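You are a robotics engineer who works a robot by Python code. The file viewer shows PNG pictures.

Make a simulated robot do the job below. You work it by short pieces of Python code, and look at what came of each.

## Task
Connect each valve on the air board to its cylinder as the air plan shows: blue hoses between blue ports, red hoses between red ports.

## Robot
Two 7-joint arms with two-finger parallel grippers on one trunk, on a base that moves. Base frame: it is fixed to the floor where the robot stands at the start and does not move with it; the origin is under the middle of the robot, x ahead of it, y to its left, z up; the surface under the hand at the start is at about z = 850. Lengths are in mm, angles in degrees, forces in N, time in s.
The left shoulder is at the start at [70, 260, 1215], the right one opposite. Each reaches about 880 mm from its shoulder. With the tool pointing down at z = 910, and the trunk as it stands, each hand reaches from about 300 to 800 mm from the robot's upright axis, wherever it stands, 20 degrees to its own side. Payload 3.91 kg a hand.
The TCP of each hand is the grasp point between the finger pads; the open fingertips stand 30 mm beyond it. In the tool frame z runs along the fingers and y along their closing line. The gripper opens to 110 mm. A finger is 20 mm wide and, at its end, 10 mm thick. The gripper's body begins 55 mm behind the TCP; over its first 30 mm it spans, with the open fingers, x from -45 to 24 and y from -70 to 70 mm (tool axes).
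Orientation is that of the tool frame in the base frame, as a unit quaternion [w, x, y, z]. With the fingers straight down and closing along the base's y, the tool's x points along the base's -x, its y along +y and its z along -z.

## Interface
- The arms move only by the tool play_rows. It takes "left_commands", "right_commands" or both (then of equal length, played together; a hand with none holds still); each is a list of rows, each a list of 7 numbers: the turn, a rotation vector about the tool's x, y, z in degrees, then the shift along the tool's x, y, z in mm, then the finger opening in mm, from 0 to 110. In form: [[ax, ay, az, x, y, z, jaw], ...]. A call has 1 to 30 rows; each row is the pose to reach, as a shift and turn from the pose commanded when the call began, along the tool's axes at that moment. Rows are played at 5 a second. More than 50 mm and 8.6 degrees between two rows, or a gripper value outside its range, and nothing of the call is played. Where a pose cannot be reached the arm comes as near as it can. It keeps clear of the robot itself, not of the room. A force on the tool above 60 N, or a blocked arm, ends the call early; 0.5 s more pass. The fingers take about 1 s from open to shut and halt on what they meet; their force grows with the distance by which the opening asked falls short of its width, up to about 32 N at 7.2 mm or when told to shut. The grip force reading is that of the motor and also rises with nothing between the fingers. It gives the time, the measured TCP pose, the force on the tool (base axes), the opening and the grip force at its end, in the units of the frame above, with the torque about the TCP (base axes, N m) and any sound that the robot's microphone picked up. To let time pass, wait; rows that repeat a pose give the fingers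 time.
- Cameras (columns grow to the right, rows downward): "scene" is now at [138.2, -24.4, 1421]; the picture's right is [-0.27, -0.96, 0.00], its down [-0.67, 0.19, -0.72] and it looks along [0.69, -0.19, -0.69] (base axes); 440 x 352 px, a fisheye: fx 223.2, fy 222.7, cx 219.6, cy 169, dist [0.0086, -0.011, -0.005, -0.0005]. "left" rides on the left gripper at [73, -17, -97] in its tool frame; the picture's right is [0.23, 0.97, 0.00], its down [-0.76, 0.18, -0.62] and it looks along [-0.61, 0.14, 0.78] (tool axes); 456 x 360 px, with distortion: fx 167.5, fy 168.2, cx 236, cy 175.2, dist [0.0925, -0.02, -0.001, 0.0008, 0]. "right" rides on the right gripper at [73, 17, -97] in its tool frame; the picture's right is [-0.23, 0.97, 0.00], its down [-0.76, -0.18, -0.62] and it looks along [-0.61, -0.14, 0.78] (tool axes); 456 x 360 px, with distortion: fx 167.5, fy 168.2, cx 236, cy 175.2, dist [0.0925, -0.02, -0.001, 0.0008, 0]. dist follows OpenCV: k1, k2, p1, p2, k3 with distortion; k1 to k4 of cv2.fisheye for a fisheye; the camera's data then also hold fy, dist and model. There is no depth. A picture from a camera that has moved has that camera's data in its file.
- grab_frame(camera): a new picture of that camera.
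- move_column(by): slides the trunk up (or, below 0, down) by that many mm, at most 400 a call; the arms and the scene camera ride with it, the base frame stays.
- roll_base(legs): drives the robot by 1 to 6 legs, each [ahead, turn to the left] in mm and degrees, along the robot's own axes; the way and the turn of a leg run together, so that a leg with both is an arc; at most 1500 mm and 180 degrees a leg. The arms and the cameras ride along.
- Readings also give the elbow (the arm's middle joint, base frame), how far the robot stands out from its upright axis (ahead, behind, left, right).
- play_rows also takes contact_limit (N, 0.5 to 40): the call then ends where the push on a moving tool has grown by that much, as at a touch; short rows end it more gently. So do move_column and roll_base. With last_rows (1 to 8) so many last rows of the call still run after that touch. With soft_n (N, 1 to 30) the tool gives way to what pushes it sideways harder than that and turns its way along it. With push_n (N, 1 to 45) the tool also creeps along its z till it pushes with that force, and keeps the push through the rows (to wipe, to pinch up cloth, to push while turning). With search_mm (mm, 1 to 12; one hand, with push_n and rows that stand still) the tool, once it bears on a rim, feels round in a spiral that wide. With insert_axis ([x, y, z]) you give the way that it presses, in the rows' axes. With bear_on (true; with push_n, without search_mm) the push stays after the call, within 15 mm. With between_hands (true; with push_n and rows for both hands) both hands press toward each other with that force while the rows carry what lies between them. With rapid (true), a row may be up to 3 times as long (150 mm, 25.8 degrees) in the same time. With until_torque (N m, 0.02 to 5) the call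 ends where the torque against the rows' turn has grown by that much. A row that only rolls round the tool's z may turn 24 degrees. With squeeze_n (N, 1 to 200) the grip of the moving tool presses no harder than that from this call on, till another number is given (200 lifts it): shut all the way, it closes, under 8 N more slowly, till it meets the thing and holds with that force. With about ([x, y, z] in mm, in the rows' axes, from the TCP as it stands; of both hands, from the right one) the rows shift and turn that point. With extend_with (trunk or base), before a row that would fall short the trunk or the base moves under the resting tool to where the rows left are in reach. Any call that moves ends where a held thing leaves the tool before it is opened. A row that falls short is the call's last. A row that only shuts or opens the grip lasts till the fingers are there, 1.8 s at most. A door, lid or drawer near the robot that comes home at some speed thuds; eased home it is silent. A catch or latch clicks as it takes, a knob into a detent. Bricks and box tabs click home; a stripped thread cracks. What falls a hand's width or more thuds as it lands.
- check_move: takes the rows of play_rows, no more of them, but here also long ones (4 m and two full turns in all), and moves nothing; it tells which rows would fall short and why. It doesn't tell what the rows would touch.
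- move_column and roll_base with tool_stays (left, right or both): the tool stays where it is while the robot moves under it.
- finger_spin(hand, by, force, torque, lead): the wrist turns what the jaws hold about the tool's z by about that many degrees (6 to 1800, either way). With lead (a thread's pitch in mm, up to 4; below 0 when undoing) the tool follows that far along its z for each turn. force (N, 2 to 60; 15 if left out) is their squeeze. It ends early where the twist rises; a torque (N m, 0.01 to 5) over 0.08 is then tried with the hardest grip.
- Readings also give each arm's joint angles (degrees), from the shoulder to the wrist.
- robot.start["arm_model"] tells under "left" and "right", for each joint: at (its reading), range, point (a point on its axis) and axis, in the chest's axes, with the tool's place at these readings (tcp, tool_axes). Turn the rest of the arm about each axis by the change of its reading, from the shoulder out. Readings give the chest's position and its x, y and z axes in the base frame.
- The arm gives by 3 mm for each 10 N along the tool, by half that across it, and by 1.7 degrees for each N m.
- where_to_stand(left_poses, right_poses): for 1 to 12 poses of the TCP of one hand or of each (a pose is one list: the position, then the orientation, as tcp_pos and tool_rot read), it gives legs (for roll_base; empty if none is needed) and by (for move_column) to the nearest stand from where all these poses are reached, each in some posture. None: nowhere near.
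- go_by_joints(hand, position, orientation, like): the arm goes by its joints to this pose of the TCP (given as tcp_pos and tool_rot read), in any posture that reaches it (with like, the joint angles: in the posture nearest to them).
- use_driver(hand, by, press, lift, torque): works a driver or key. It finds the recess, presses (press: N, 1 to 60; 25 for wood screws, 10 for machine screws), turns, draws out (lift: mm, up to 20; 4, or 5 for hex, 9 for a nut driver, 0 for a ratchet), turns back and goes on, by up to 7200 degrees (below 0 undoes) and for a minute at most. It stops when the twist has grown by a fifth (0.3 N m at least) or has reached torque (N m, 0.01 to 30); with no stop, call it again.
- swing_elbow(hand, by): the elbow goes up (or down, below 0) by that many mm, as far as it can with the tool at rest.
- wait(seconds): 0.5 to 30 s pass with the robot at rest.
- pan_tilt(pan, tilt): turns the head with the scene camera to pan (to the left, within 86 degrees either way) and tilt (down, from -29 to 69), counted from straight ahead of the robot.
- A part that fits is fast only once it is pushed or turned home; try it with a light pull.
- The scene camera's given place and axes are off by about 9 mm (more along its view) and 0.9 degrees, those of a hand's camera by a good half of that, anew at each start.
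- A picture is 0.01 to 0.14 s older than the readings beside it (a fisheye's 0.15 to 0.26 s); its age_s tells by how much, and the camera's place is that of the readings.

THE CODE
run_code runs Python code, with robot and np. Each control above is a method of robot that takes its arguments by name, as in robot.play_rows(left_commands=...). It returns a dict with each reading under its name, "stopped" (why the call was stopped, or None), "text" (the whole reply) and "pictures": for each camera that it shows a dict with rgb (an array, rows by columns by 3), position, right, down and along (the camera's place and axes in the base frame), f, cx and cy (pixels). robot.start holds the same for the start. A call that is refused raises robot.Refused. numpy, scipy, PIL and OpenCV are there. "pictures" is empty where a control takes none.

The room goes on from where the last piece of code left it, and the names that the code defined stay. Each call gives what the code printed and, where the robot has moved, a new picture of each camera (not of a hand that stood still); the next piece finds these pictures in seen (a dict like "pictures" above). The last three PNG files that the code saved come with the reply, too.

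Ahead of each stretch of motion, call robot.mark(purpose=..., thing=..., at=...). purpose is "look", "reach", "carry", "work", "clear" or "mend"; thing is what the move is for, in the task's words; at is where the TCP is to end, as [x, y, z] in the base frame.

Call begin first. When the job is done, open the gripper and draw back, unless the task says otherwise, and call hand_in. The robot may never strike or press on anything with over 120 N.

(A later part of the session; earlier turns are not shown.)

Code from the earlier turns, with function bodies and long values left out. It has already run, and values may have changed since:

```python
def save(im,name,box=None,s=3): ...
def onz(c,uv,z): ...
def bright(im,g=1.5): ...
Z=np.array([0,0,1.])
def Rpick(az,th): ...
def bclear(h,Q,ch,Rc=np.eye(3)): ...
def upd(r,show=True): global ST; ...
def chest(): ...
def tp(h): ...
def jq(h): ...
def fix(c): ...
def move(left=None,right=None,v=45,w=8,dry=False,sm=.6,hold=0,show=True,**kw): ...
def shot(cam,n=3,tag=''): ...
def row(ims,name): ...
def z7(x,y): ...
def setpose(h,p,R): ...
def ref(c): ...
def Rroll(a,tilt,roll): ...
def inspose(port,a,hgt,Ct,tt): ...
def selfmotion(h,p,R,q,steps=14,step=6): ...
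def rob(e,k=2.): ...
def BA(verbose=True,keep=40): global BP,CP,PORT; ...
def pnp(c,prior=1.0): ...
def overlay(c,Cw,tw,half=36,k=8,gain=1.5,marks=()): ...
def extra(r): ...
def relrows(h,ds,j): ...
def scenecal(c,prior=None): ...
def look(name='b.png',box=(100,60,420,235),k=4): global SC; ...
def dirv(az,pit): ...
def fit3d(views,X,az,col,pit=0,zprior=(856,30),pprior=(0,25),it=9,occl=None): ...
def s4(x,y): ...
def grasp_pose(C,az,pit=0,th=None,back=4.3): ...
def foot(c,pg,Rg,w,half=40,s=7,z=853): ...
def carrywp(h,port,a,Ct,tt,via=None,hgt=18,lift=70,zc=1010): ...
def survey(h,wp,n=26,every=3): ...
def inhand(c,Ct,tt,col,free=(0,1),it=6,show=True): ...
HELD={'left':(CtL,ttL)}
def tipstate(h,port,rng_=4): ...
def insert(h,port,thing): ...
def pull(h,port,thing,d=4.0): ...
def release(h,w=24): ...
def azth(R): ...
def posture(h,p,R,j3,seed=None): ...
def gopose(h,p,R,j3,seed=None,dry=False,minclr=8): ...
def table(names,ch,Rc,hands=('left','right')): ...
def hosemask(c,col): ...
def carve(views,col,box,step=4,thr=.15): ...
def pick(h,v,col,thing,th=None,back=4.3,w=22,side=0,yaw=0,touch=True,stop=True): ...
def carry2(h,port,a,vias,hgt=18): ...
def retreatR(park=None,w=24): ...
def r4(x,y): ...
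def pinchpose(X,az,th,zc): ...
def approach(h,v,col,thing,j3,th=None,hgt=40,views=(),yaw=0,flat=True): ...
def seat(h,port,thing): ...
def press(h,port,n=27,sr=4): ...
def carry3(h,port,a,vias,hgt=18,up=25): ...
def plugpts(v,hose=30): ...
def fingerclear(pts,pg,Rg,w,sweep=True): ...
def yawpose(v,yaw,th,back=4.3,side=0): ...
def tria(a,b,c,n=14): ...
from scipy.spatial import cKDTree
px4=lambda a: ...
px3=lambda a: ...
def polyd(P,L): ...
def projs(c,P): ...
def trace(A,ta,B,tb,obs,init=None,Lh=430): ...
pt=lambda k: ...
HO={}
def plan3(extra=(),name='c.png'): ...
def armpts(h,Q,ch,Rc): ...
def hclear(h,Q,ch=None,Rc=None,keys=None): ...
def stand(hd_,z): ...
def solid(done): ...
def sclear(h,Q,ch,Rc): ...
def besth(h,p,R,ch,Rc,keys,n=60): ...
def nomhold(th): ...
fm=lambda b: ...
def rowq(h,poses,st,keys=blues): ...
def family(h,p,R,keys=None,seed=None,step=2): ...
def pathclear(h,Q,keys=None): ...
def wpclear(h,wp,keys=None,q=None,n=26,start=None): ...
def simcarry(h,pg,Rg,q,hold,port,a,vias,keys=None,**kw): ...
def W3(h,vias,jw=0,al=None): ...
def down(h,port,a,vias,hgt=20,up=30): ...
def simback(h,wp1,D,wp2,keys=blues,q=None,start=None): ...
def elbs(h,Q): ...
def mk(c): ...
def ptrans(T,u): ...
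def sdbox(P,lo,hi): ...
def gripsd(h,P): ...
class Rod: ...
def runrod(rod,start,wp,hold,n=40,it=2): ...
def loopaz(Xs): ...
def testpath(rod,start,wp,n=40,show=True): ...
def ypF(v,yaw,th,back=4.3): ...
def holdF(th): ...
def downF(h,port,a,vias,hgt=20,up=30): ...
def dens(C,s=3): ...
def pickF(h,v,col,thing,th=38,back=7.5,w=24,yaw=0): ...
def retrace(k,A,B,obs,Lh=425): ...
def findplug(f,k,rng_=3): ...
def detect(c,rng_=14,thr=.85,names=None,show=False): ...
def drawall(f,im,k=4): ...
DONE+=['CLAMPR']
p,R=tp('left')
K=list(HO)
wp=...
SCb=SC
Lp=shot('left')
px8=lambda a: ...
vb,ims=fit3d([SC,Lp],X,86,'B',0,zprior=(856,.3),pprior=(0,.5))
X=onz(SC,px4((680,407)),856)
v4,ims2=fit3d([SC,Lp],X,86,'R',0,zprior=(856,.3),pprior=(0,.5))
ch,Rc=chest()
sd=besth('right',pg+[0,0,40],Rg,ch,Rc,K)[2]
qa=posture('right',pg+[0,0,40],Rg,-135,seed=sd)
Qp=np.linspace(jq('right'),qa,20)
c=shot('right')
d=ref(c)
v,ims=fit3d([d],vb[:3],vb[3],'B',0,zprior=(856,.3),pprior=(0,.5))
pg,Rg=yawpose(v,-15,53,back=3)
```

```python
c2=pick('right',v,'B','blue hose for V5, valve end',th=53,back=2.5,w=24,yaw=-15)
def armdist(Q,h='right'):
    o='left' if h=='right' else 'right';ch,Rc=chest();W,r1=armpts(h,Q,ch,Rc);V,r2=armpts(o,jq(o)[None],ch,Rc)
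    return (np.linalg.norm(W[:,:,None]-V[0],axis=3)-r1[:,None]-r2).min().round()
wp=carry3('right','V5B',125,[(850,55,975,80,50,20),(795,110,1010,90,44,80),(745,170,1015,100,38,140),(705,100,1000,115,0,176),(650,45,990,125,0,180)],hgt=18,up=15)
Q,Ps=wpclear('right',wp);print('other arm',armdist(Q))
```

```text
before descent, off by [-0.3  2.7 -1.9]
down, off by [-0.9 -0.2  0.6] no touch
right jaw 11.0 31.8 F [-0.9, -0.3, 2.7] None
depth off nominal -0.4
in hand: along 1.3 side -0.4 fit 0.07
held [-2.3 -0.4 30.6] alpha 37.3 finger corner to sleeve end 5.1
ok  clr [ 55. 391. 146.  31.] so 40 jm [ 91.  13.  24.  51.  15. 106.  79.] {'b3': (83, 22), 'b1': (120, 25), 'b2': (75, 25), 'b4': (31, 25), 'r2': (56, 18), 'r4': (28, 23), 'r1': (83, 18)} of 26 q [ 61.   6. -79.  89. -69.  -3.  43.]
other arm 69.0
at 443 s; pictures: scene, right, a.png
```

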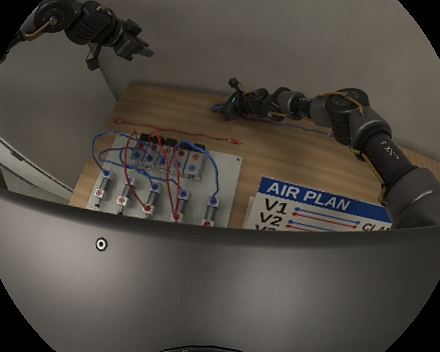

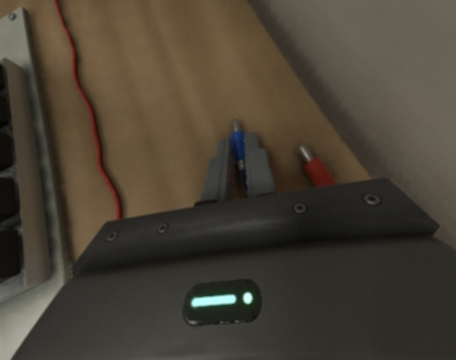

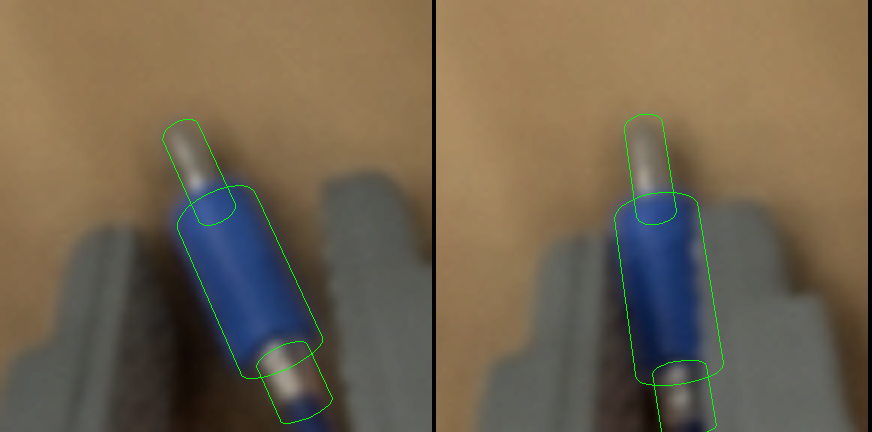

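```python
robot.mark(purpose='carry',thing='blue hose to V5',at=list(wp[-1][0]))
r=move(right=wp)
e,im,c=tipstate('right','V5B',6);row([im],'a.png');look('b.png',(60,0,440,260),4)
```

```text
right [623.3  40.2 968.3] err [ 1.8 -0.4 -2.1] [ 0.3 -0.3  0.2] q [ 61.   7. -79.  89. -68.  -3.  43.] elb [ 664. -322. 1174.] clr [ 55. 513. 164. 109. 188.] F [0.0, -0.6, 0.8] w 11.0 32.3
t 447.8 stopped None chest z 1348.5 {"right joints allow a turn about the tool's z of": [130.0, -250.0]}
tip-port [ 2.1 -1.1 16.2] tilt [0.0, 0.01] marks ['V5B', 'V5R', 'V1B', 'JETB', 'JETR']
at 448 s; pictures: scene, right, a.png, b.png
```

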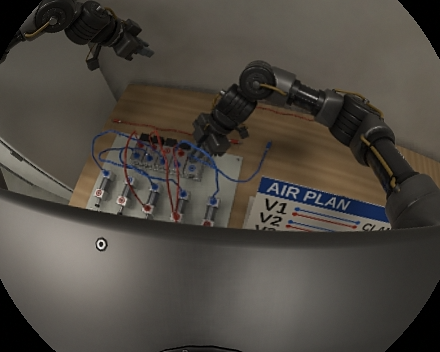

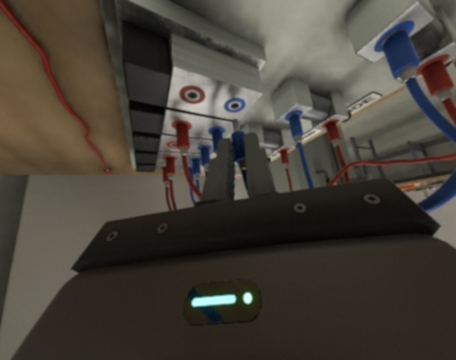

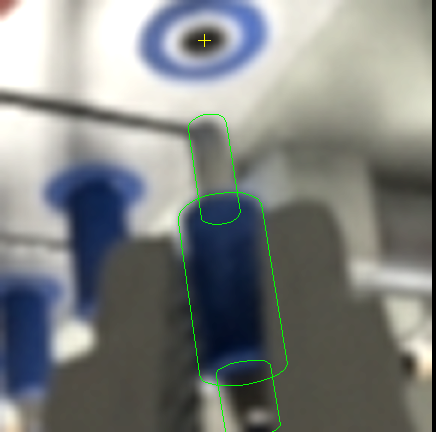

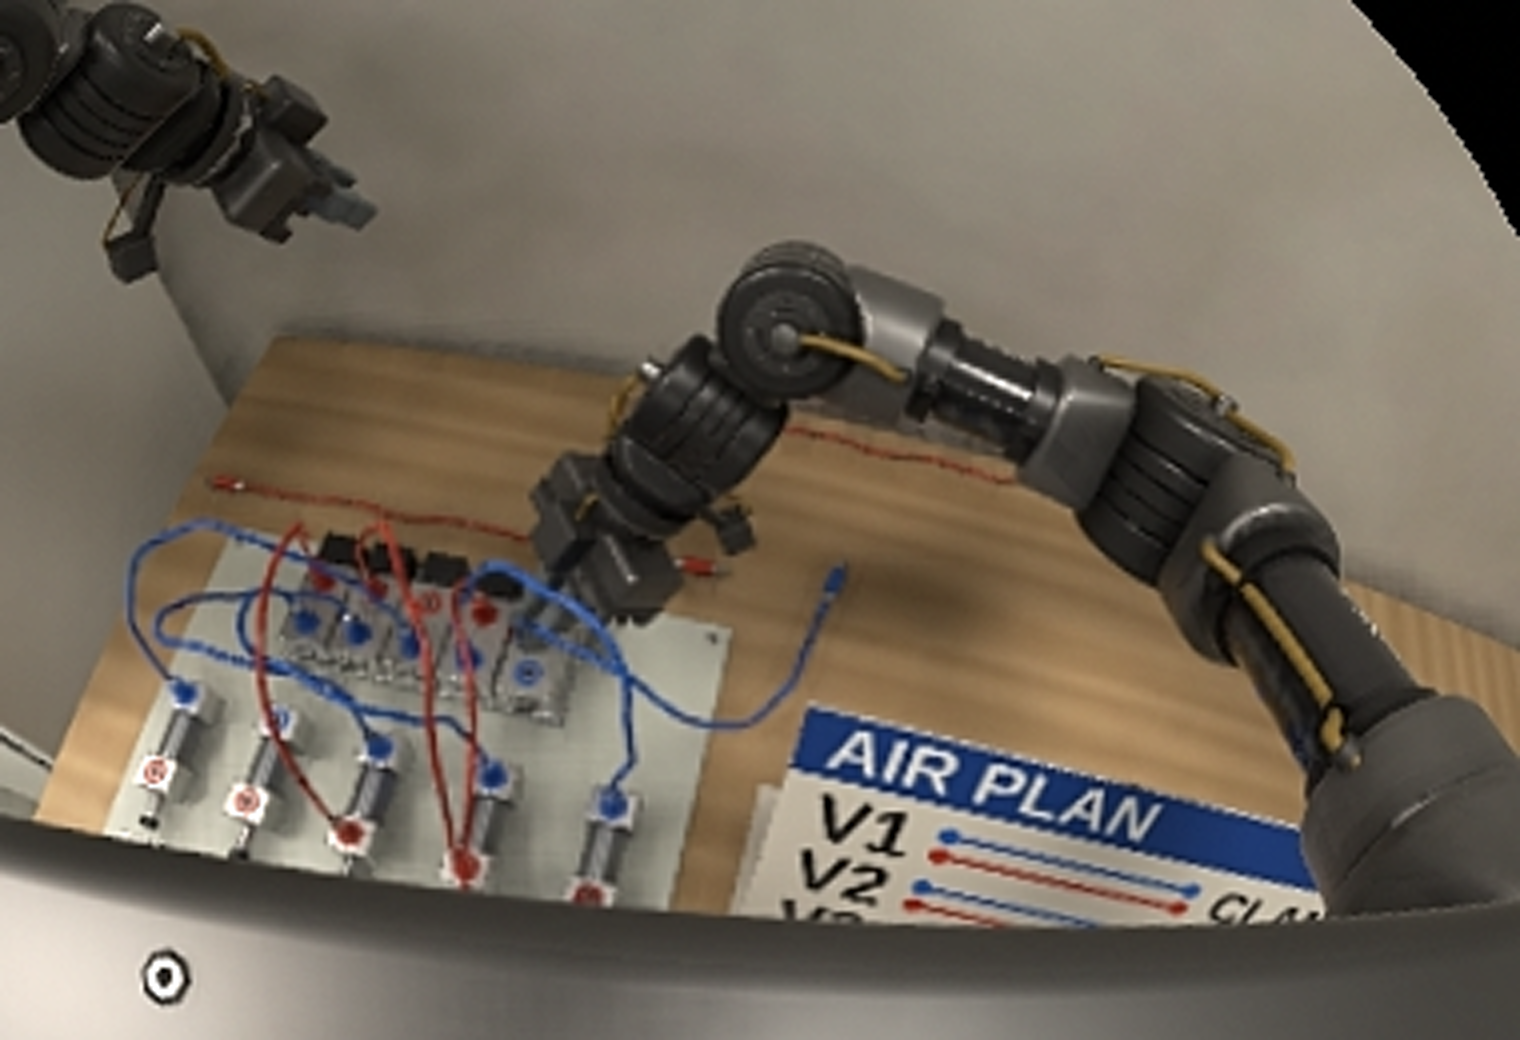

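```python
X=onz(SC,px4((836,580)),856);vT,ims=fit3d([SC],X,-10,'B',0,zprior=(856,.3),pprior=(0,.5));row(ims,'a.png');ch,Rc=chest()
for daz in (0,10):
  for th in (40,35,30):
    print(daz,th,''.join(fm(besth('left',*ypF(vT+[0,0,0,daz,0],yaw,th,8),ch,Rc,K)) for yaw in (0,-10,-20,-30)))
```

```text
plug [ 763.1 -175.   856.   -16.1    0. ] sd [0.5 0.3 0.3 1.  0.5] fit [0.042]
0 40    9  25  30 |  14  18  30 |   9  36  30 |  23  14  30 |
0 35   10  26  42 |  13  33  42 |  16  31  42 |  21  25  42 |
0 30   10  33  54 |  13  33  54 |  15  40  54 |  19  34  54 |
10 40    4  25  30 |  12  10  30 |  12  24  30 |  18  17  30 |
10 35    6  27  42 |  10  25  42 |  12  33  42 |  19  17  42 |
10 30    8  16  54 |  10  30  54 |  14  27  54 |  17  26  54 |
at 448 s; pictures: a.png
```

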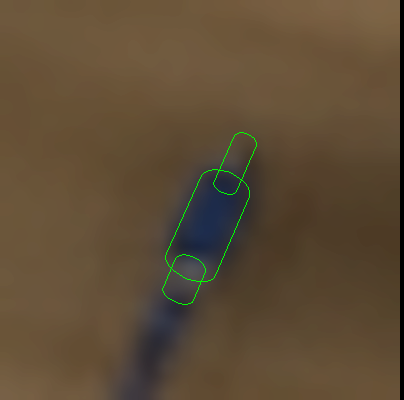

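```python
ok=seat('right','V5B','blue hose')
if ok:
    DONE+=['V5B'];SOL=cKDTree(solid(DONE))
    PR2=(np.array([745,-390,1190.]),Rpick(78,33))
    p,R=tp('right');a,al=azth(R)
    wp=[(p-R[:,2]*40,R,24),(p-R[:,2]*70+[40,-10,20],Rroll(a,al,168),24),(np.array([765,-170,1120.]),Rroll(100,al,95),25),(*PR2,25)]
    Q,Ps=wpclear('right',wp)
look('b.png',(60,0,440,260),4)
```

```text
tip-port [ 1.9 -1.  16. ] tilt [0.01, 0.01] marks ['V5B', 'V5R', 'JETB', 'JETR']
tip-port [-0.7 -0.2  3. ] tilt [0.01, 0.01] marks ['V5B', 'V5R', 'V1B', 'JETB']
{'left_mean force': [0.03, 0.08, 0.05], 'right_mean force': [1.11, -1.19, 7.67], 'the right tool went since the first touch': [1.6, -0.8, -7.6], 'heard': 'snap'} | stopped in row 3 (right hand): it sank and bears again, or is held from two sides; the commanded pose is now the measured one 453.5 [-2.2, -0.7, 0.3] 11.0
tip-port [ -0.5   1.2 -14.8] tilt [-0.03, 0.05] marks ['V5R', 'SLIDER']
pull [-3.21, -1.13, -5.96] [-3.1, -1.0, -6.8] None None
tip-port [ -0.6   1.4 -14.9] tilt [-0.03, 0.04] marks ['V5R', 'JETB', 'SLIDER']
holds
ok  clr [ 47. 523. 163.  73.] so 80 jm [78. 31. 67. 32. 11. 94. 59.] {'b3': (99, 0), 'b1': (135, 0), 'b2': (85, 0), 'b4': (46, 0), 'r2': (101, 0), 'r4': (52, 0), 'r1': (151, 0)} of 26 q [  92.   69.  -78.  112.  -73.   21. -113.]
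at 454 s; pictures: scene, right, a.png, b.png
```

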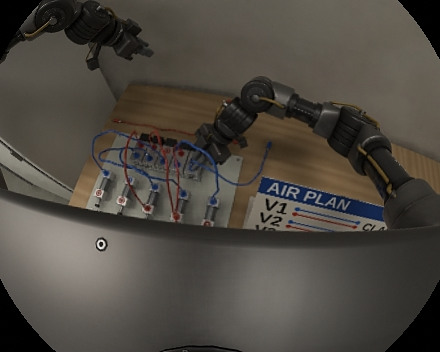

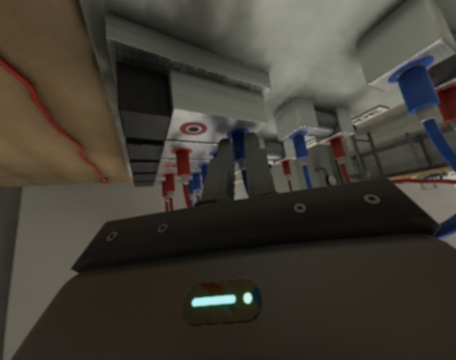

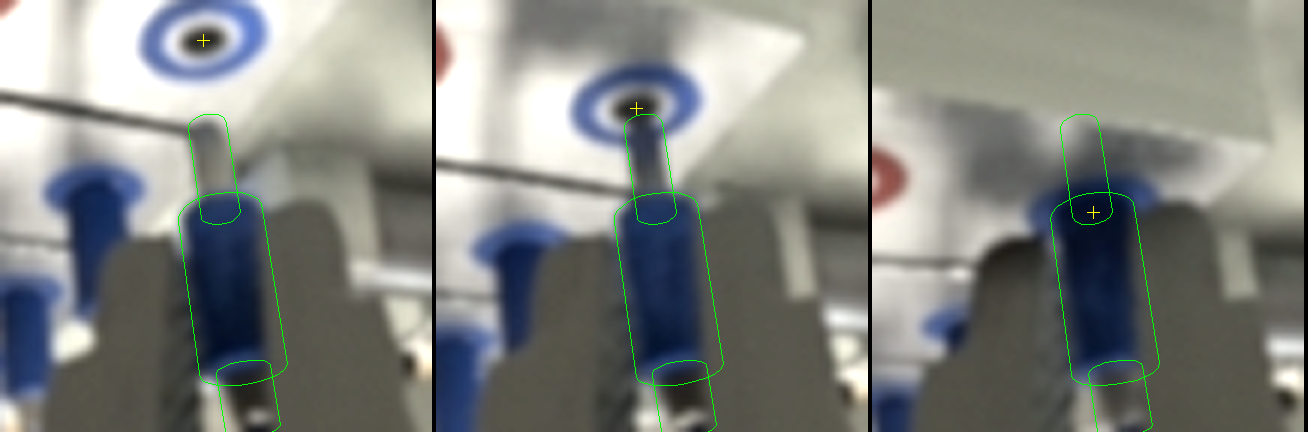

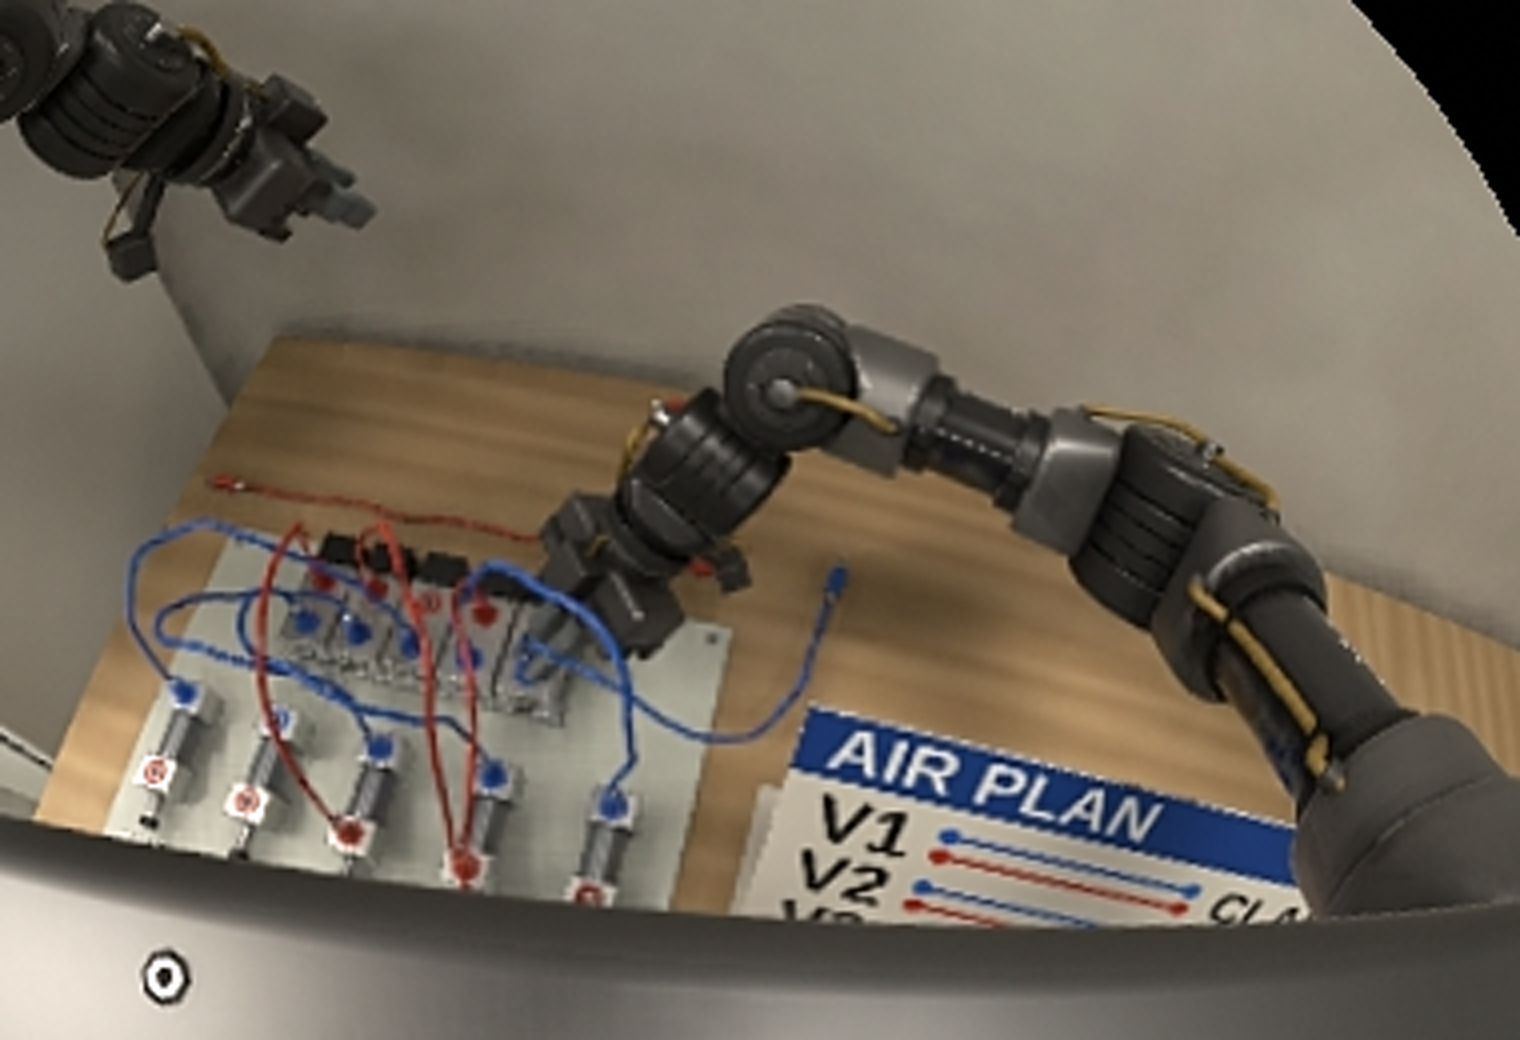

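```python
robot.mark(purpose='clear',thing='blue hose in V5',at=list(PR2[0]))
release('right');r=move(right=wp)
look('b.png',(60,0,440,260),4);Rp=shot('right');detect(Rp,6);dR=ref(Rp);Lp=shot('left')
X=onz(SC,px4((837,580)),856);vT,ims=fit3d([SC,dR],X,-10,'B',0,zprior=(856,1),pprior=(0,3));row(ims,'a.png');save(bright(Rp['rgb'],1.4),'c.png',(0,0,456,220),3)
```

```text
open 24.0 [0.6, 0.2, 0.1]
right [ 742.2 -390.1 1187.8] err [-2.8 -0.1 -2.2] [ 0.   0.3 -0.3] q [  90.   69.  -75.  112.  -74.   21. -113.] elb [ 519. -669. 1358.] clr [164. 880. 317. 408. 129.] F [-1.0, -0.8, 0.6] w 24.0 0.1
t 459.9 stopped None chest z 1350.8 {"right joints allow a turn about the tool's z of": [280.0, -60.0]}
plug [ 760.4 -175.2  857.5  -13.    -0.6] sd [0.3 0.3 0.6 1.3 2.3] fit [0.074, 0.061]
at 460 s; pictures: scene, right, b.png, a.png, c.png
```

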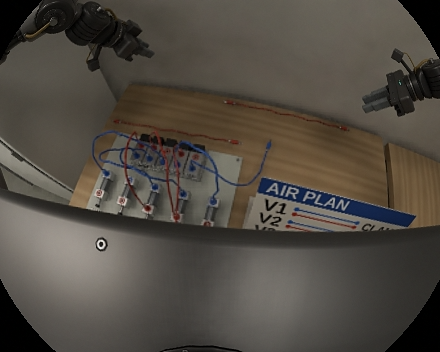

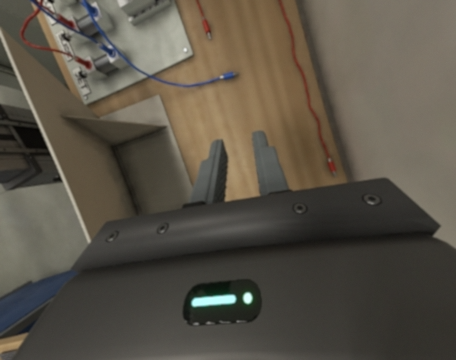

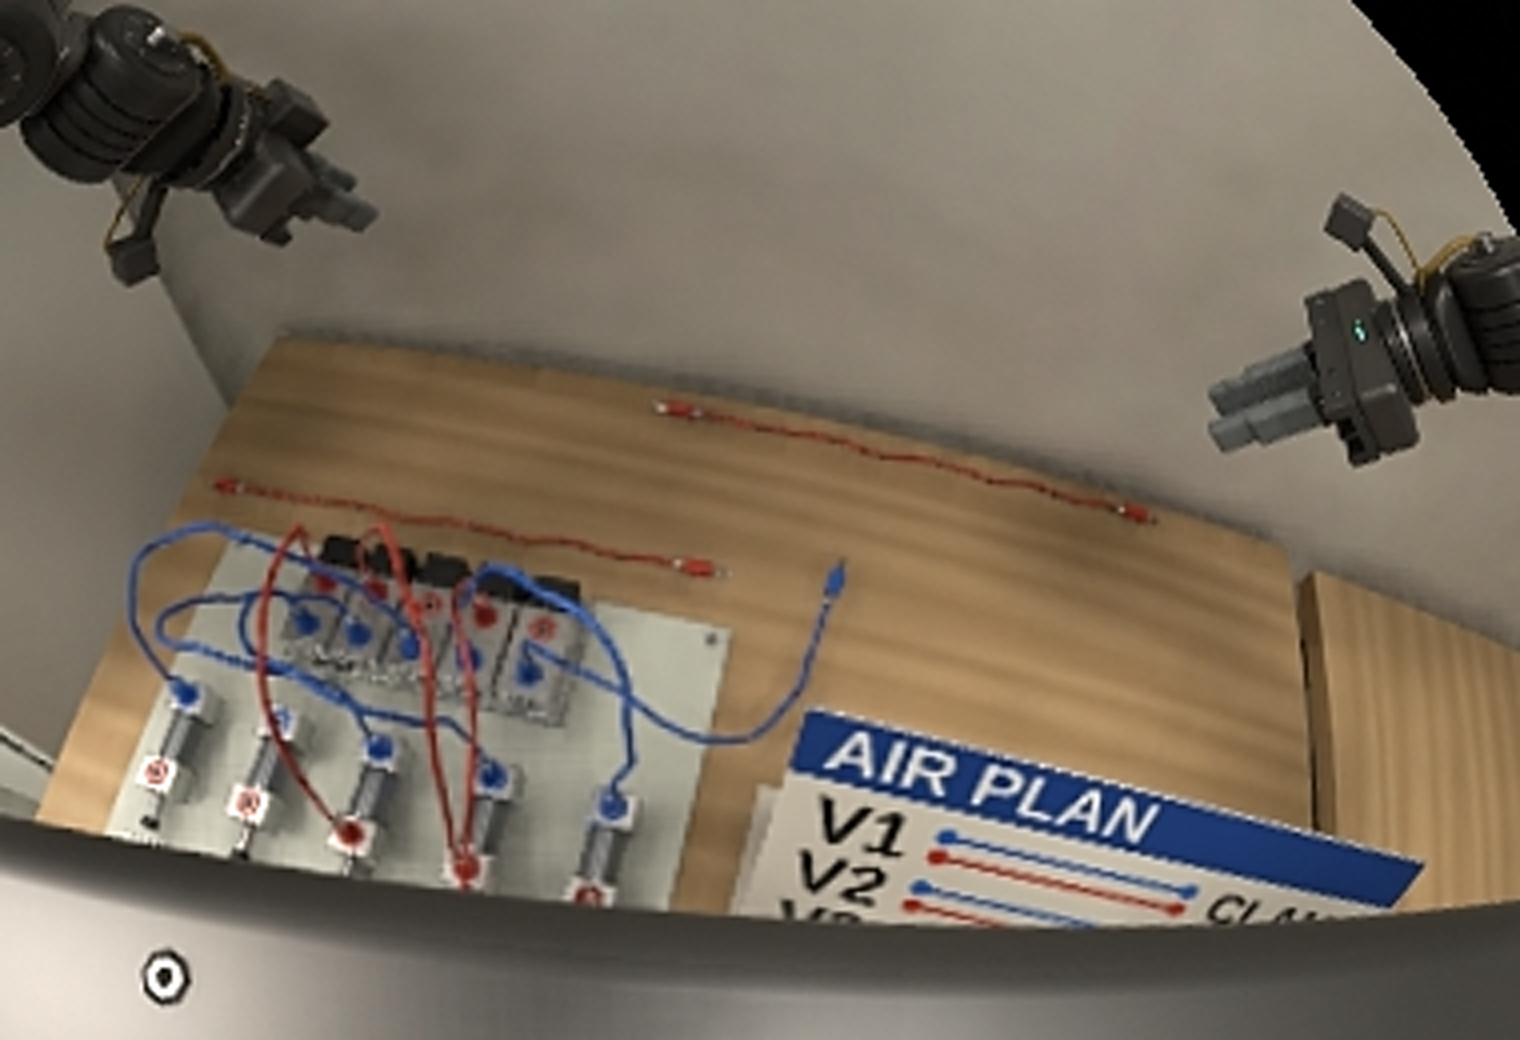

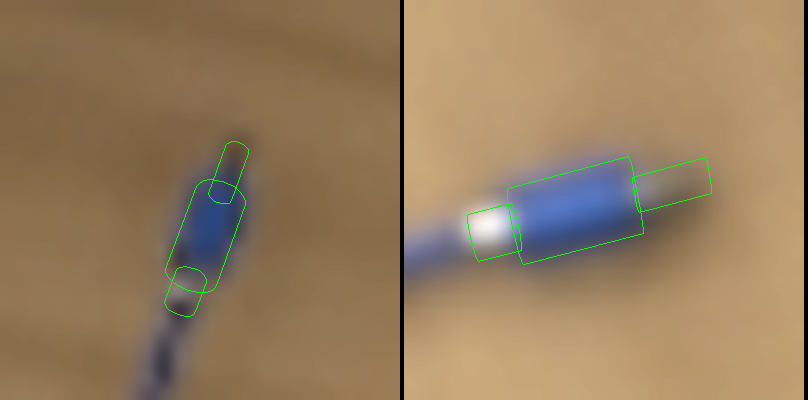

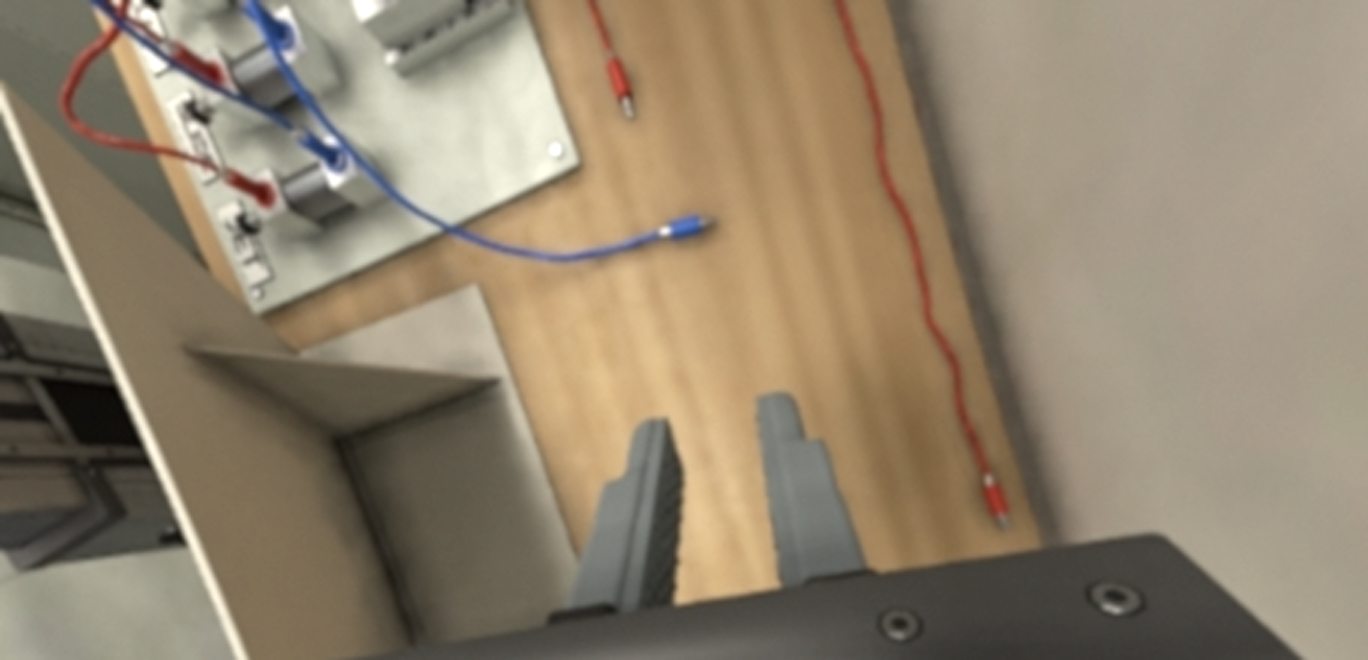

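```python
vT[2]=856;vT[4]=0;t=dirv(vT[3],0);fR=fix(dR)
HO['b5']=trace(pt('V5B'),Z,vT[:3]-20*t,-t,[(SC,px4([(530,646),(560,655),(600,680),(650,715),(700,739),(750,737),(790,705),(812,655),(825,615)])),(fR,px3([(253,8),(285,70),(330,130),(390,190),(450,230),(520,253),(580,257),(630,243)]))],init=[(600,30,975),(590,-30,945),(595,-90,890),(630,-135,860),(690,-160,856)],Lh=420)
print(HO['b5'][::7].round().tolist())
K=[k for k in HO if k!='b5'];ch,Rc=chest()
pg,Rg=ypF(vT,-18,37,7);b=besth('left',pg,Rg,ch,Rc,K,n=150);print(fm(b),b[2].round(),b[3].round());sd=b[2]
for j3 in (-120,-132):
    qa=posture('left',pg+[0,0,45],Rg,j3,seed=sd);Qp=np.linspace(jq('left'),qa,20);pathclear('left',Qp);qg=wpclear('left',[(pg,Rg,24)],q=qa,n=5,start=(pg+[0,0,45],Rg))[0][-1];print('other arm',armdist(Qp,'left'))
HELD['left']=holdF(37)
wp1=[(pg+[0,0,30],Rg,0)]+W3('left',[(760,-150,1000,-40,36,165),(740,-70,1115,-55,38,110),(700,40,1170,-62,36,50),(665,125,1168,-60,34,5)])
p1,R1=inspose('LIFTB',150,14,*HELD['left'])
wp2=W3('left',[(468,210,1160,-48,32,0),(462,285,1110,-38,40,0),(470,285,1020,-32,50,0)])+[(p1+[-14,8,22],R1,0),(p1,R1,0)]
Q,Q2=simback('left',wp1,195,wp2,K,q=qg,start=(pg,Rg));elbs('left',Q);print(Q[::5].round(),Q2[::8].round())
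O=np.vstack([dens(HO[k]) for k in K])
rod=Rod(HO['b5'],Z,150,.8,418,obst=[(cKDTree(O),O)]);rod.step(pg,Rg,HELD['left'],3)
r_,Xs=testpath(rod,(pg,Rg),wp1+[(wp1[-1][0]-[194,18,0],wp1[-1][1],0)]+wp2,n=70);plan3(Xs[::8].tolist()+[Xs[-1]]);print([int(np.linalg.norm(np.diff(X,axis=0),axis=1).sum()) for X in Xs[::5]])
```

```text
len 427 top [577. -12. 995.] err [np.float64(0.2), np.float64(0.2)]
[[610.0, 58.0, 935.0], [605.0, 42.0, 970.0], [590.0, 11.0, 990.0], [572.0, -21.0, 993.0], [564.0, -56.0, 971.0], [571.0, -92.0, 937.0], [590.0, -120.0, 912.0], [620.0, -142.0, 891.0], [659.0, -157.0, 870.0], [703.0, -165.0, 859.0]]
  15  27  38 | [  71.   -8. -120.   79.  -31.  -40.  129.] [103. 371. 143.  60. 192.]
  clr [ 95.  46. 152. 120.] so 83 jm [62. 14. 27. 28. 27. 75. 33.] {'b3': (120, 6), 'b1': (140, 19), 'b2': (144, 19), 'b4': (62, 19), 'r2': (76, 9), 'r4': (90, 12), 'r1': (107, 7), 'b5': (37, 19)} of 20 q [  78.   -9. -120.   85.  -38.  -40.  139.]
ok  clr [ 95. 372. 143. 192.] so 38 jm [92. 13. 23. 59. 47. 75. 34.] {'b3': (111, 4), 'b1': (120, 4), 'b2': (120, 4), 'b4': (33, 4), 'r2': (81, 4), 'r4': (128, 4), 'r1': (112, 4), 'b5': (1, 4)} of 5 q [  74.  -10. -124.   79.  -30.  -39.  134.]
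other arm 234.0
  clr [ 91.  46. 147. 123.] so 83 jm [62.  8. 15. 28. 27. 80. 22.] {'b3': (119, 6), 'b1': (174, 19), 'b2': (152, 14), 'b4': (71, 18), 'r2': (76, 9), 'r4': (91, 12), 'r1': (108, 7), 'b5': (37, 19)} of 20 q [  86.  -15. -132.   86.  -32.  -35.  150.]
ok  clr [ 92. 385. 140. 192.] so 38 jm [85.  7. 11. 59. 53. 80. 22.] {'b3': (157, 4), 'b1': (151, 4), 'b2': (151, 4), 'b4': (45, 4), 'r2': (110, 4), 'r4': (148, 4), 'r1': (153, 4), 'b5': (1, 4)} of 5 q [  80.  -16. -136.   80.  -27.  -35.  146.]
other arm 234.0
ok  clr [ 95.  92. 144. 164.] so 59 jm [39.  8.  1. 11. 56. 80. 25.] {'b3': (113, 25), 'b1': (131, 25), 'b2': (133, 25), 'b4': (58, 0), 'r2': (88, 25), 'r4': (130, 6), 'r1': (112, 25)} of 26 q [ 131.   37. -146.  133.  -17.   -4.  -67.]
  crossing [88. 78. 73. 72. 76. 75. 74. 81.] hand at [ 471.  107. 1168.]
ok  clr [254. 155. 224. 456.] so 26 jm [37. 62.  1. 10. 53. 99. 67.] {'b3': (28, 25), 'b1': (34, 23), 'b2': (71, 4), 'b4': (137, 0), 'r2': (106, 0), 'r4': (165, 25), 'r1': (61, 25)} of 26 q [  77.   56. -142.  104.   27.  -15. -103.]
   elbows [(609, 216, 1536, 286), (591, 269, 1549, 234), (565, 319, 1559, 186), (538, 373, 1551, 133), (510, 416, 1538, 92)]
[[  83.  -15. -134.   83.  -28.  -35.  147.]
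 [ 106.   -9. -138.  102.  -18.  -25.  116.]
 [ 119.   -3. -144.  112.   -4.  -19.   73.]
 [ 125.    9. -146.  121.   -2.  -12.   25.]
 [ 130.   23. -146.  128.   -8.   -6.  -23.]
 [ 131.   37. -146.  133.  -17.   -4.  -67.]] [[ 132.   39. -146.  134.  -18.   -4.  -68.]
 [ 131.   63. -146.  132.  -31.   -5.  -80.]
 [ 105.   74. -146.  124.   -2.  -15. -102.]
 [  78.   57. -142.  105.   26.  -16. -104.]]
 az [154, 144, 132, 110, 157, 181, 163, 127, 94, 56, 21, -13, -23, -13, -30, -51, -53, -60] -63 gd [14, 44, 41, 30, 12, 8, 11, 18, 33, 43, 46, 50, 50, 49, 51, 53, 51, 48] tw -111
[417, 417, 417, 416, 416, 416, 416, 416, 418, 418, 417, 417, 418, 419]
at 460 s; pictures: c.png
```

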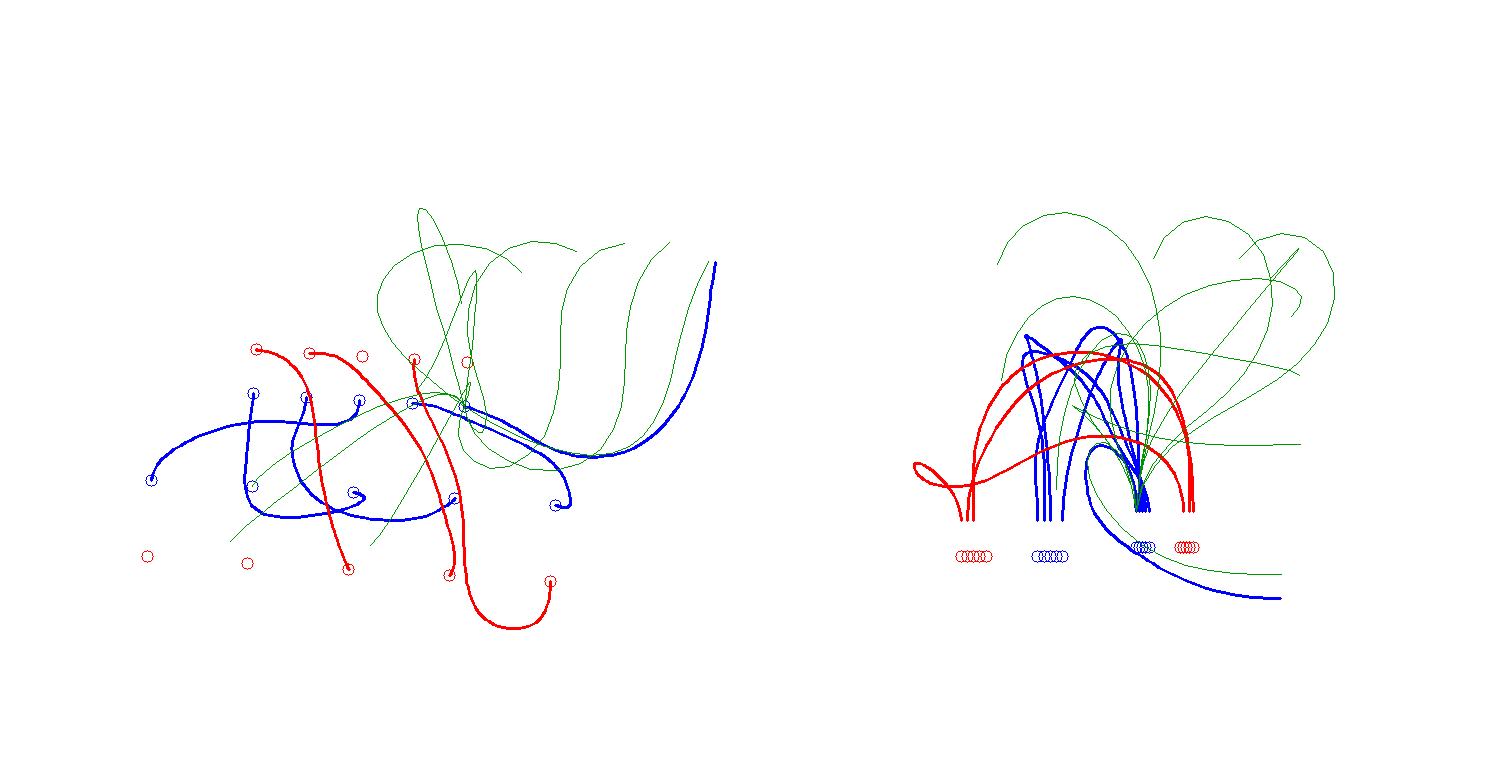

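```python
qa=posture('left',pg+[0,0,45],Rg,-115,seed=sd);qg=wpclear('left',[(pg,Rg,24)],q=qa,n=5,start=(pg+[0,0,45],Rg))[0][-1]
for vias in ([(755,-150,1010,-35,34,160),(720,-100,1120,-45,30,100),(680,0,1175,-55,30,40),(660,110,1168,-60,32,0)],
             [(760,-150,1020,-40,36,175),(740,-80,1150,-50,30,130),(700,30,1185,-58,30,60),(662,115,1168,-60,32,0)],
             [(760,-160,1000,-50,34,140),(740,-120,1100,-70,30,70),(700,-10,1170,-70,30,20),(662,115,1168,-62,32,0)]):
    wp1=[(pg+[0,0,30],Rg,0)]+W3('left',vias);wpclear('left',wp1,K,qg,start=(pg,Rg));r_,Xs=testpath(rod,(pg,Rg),wp1,n=40)
```

```text
ok  clr [ 97. 365. 143. 192.] so 38 jm [95. 15. 27. 59. 46. 73. 38.] {'b3': (92, 4), 'b1': (105, 4), 'b2': (106, 4), 'b4': (26, 4), 'r2': (67, 4), 'r4': (118, 4), 'r1': (93, 4), 'b5': (1, 4)} of 5 q [  71.   -8. -120.   79.  -31.  -41.  129.]
ok  clr [ 99.  80. 148. 170.] so 60 jm [46. 15. 17. 10. 38. 74. 42.] {'b3': (105, 0), 'b1': (117, 0), 'b2': (119, 0), 'b4': (43, 0), 'r2': (84, 0), 'r4': (136, 0), 'r1': (107, 0)} of 26 q [ 124.   40. -130.  134.  -31.   -5.  -68.]
 az [153, 142, 147, 150, 171, 152, 128, 92, 63, 9] -17 gd [17, 45, 41, 31, 23, 17, 19, 31, 41, 47] tw 9
ok  clr [101.  68. 149. 165.] so 62 jm [49. 16. 22. 10. 40. 74. 41.] {'b3': (105, 0), 'b1': (118, 0), 'b2': (120, 0), 'b4': (44, 0), 'r2': (85, 0), 'r4': (137, 0), 'r1': (108, 0)} of 26 q [ 121.   43. -125.  134.  -36.   -4.  -69.]
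 az [154, 145, 129, 135, 136, 133, 110, 72, 37, 1] -18 gd [19, 46, 43, 41, 36, 28, 32, 41, 45, 48] tw 6
ok  clr [101. 109. 141. 140.] so 57 jm [38. 15.  1. 11. 49. 74. 42.] {'b3': (104, 0), 'b1': (116, 0), 'b2': (118, 0), 'b4': (40, 0), 'r2': (82, 0), 'r4': (134, 0), 'r1': (106, 0)} of 26 q [ 132.   34. -146.  133.  -17.   -3.  -71.]
 az [153, 139, 77, 99, 146, 158, 138, 100, 62, 3] -33 gd [14, 40, 41, 27, 10, 5, 11, 21, 39, 46] tw -23
at 460 s; pictures: none, as the robot has not moved
```

```python
robot.mark(purpose='reach',thing='blue hose of V5, cylinder end',at=list(pg));SC0=SC;dR0=dR
gopose('left',pg+[0,0,45],Rg,-120,seed=sd)
c=shot('left');detect(c,4);d=ref(c);setpose('left',*d['tp']);print(list(c['det']))
v,ims=fit3d([d,dR0],vT[:3],vT[3],'B',0,zprior=(856,.3),pprior=(0,1));row(ims,'c.png');save(bright(c['rgb'],1.5),'a.png',None,2)
v_,_=fit3d([d],v[:3],v[3],'B',0,zprior=(856,.1),pprior=(0,.5))
```

```text
goto left [  78.   -9. -120.   85.  -38.  -40.  139.] elb [ 645.  125. 1262.] minclr [ 95.  46. 152.  81. 120.] path [[820.0, 139.0, 1138.0], [824.0, 37.0, 1049.0], [792.0, -77.0, 969.0]]
left [ 744.9 -168.9  923.8] q [  75.   -7. -114.   85.  -40.  -42.  134.] elb [641.4, 138.4, 1242.5] F [0.4, -0.5, -0.9] t 462.4 None None
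[]
plug [ 759.3 -174.   855.6  -13.3    0.5] sd [0.2 0.1 0.2 0.3 0.5] fit [0.12, 0.064]
plug [ 758.5 -173.8  856.   -13.4    0.1] sd [0.2 0.1 0.1 0.3 0.4] fit [0.125]
at 462 s; pictures: scene, left, c.png, a.png
```

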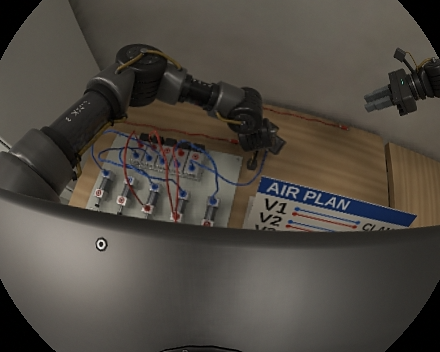

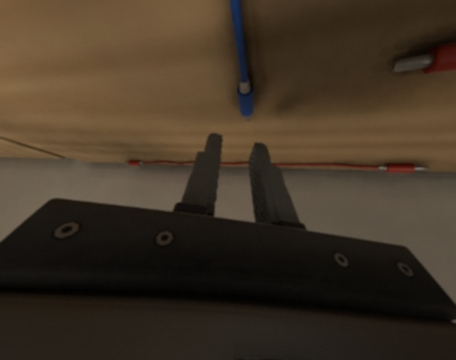

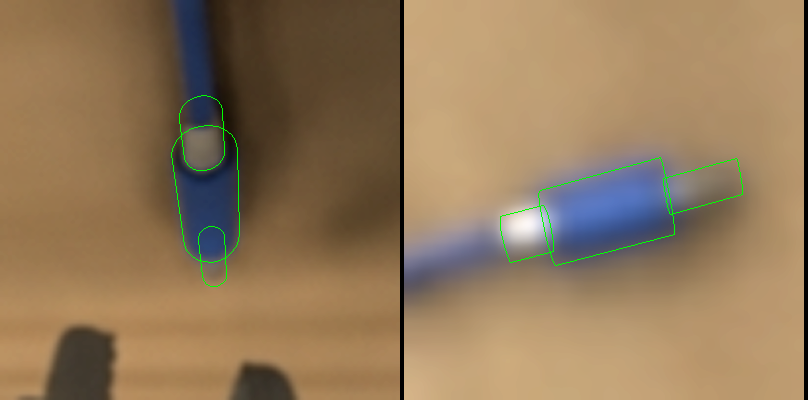

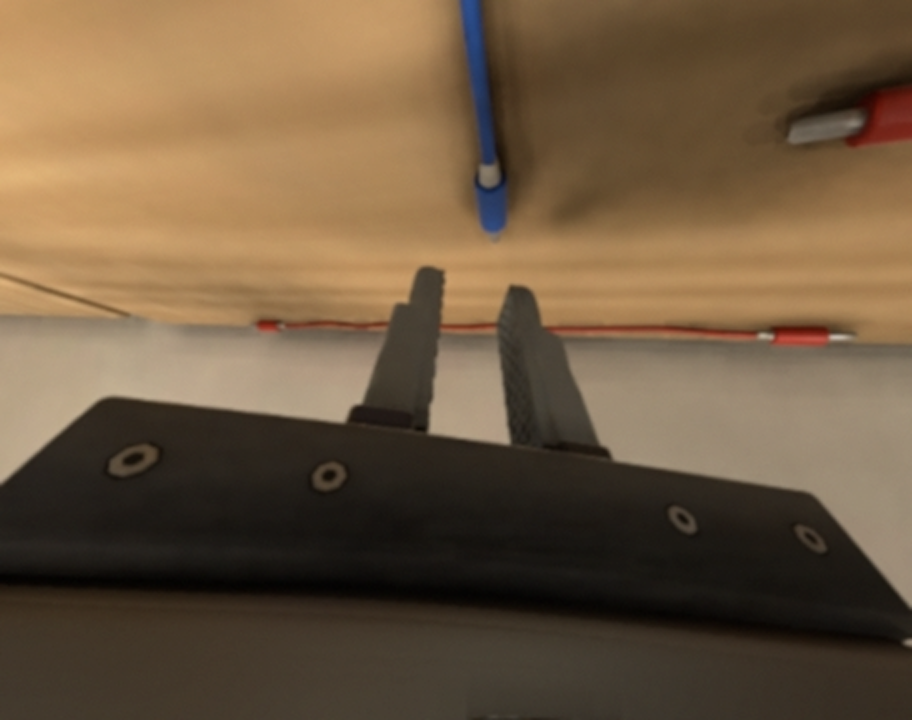

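```python
c2=pickF('left',v,'B','blue hose of V5, cylinder end',th=37,back=7.2,w=26,yaw=-17)
Ct_,tt_=HELD['left'];Cn=inhand(c2,Ct_+tt_*2,tt_,'B');p,R=c2['tp'];print(Cn,(Cn-Ct_)@tt_)
row([overlay(c2,p+R@(Ct_+tt_*s),R@tt_,k=6,gain=2) for s in (0,2.5,5)],'c.png')
```

```text
before descent, off by [-0.8  1.   0.8]
down, off by [ 2.  -1.6  1.4] touch
left jaw 11.0 31.6 F [0.4, -0.9, 1.3] None
depth off nominal -1.3
held [ 2.3  0.  28.9] alpha -53.6 finger corner to sleeve end 1.7
in hand: along 2.6 side -0.2 fit 0.13
[-1.4 -0.2 31.7] 4.614209389759569
at 466 s; pictures: scene, left, a.png, c.png
```

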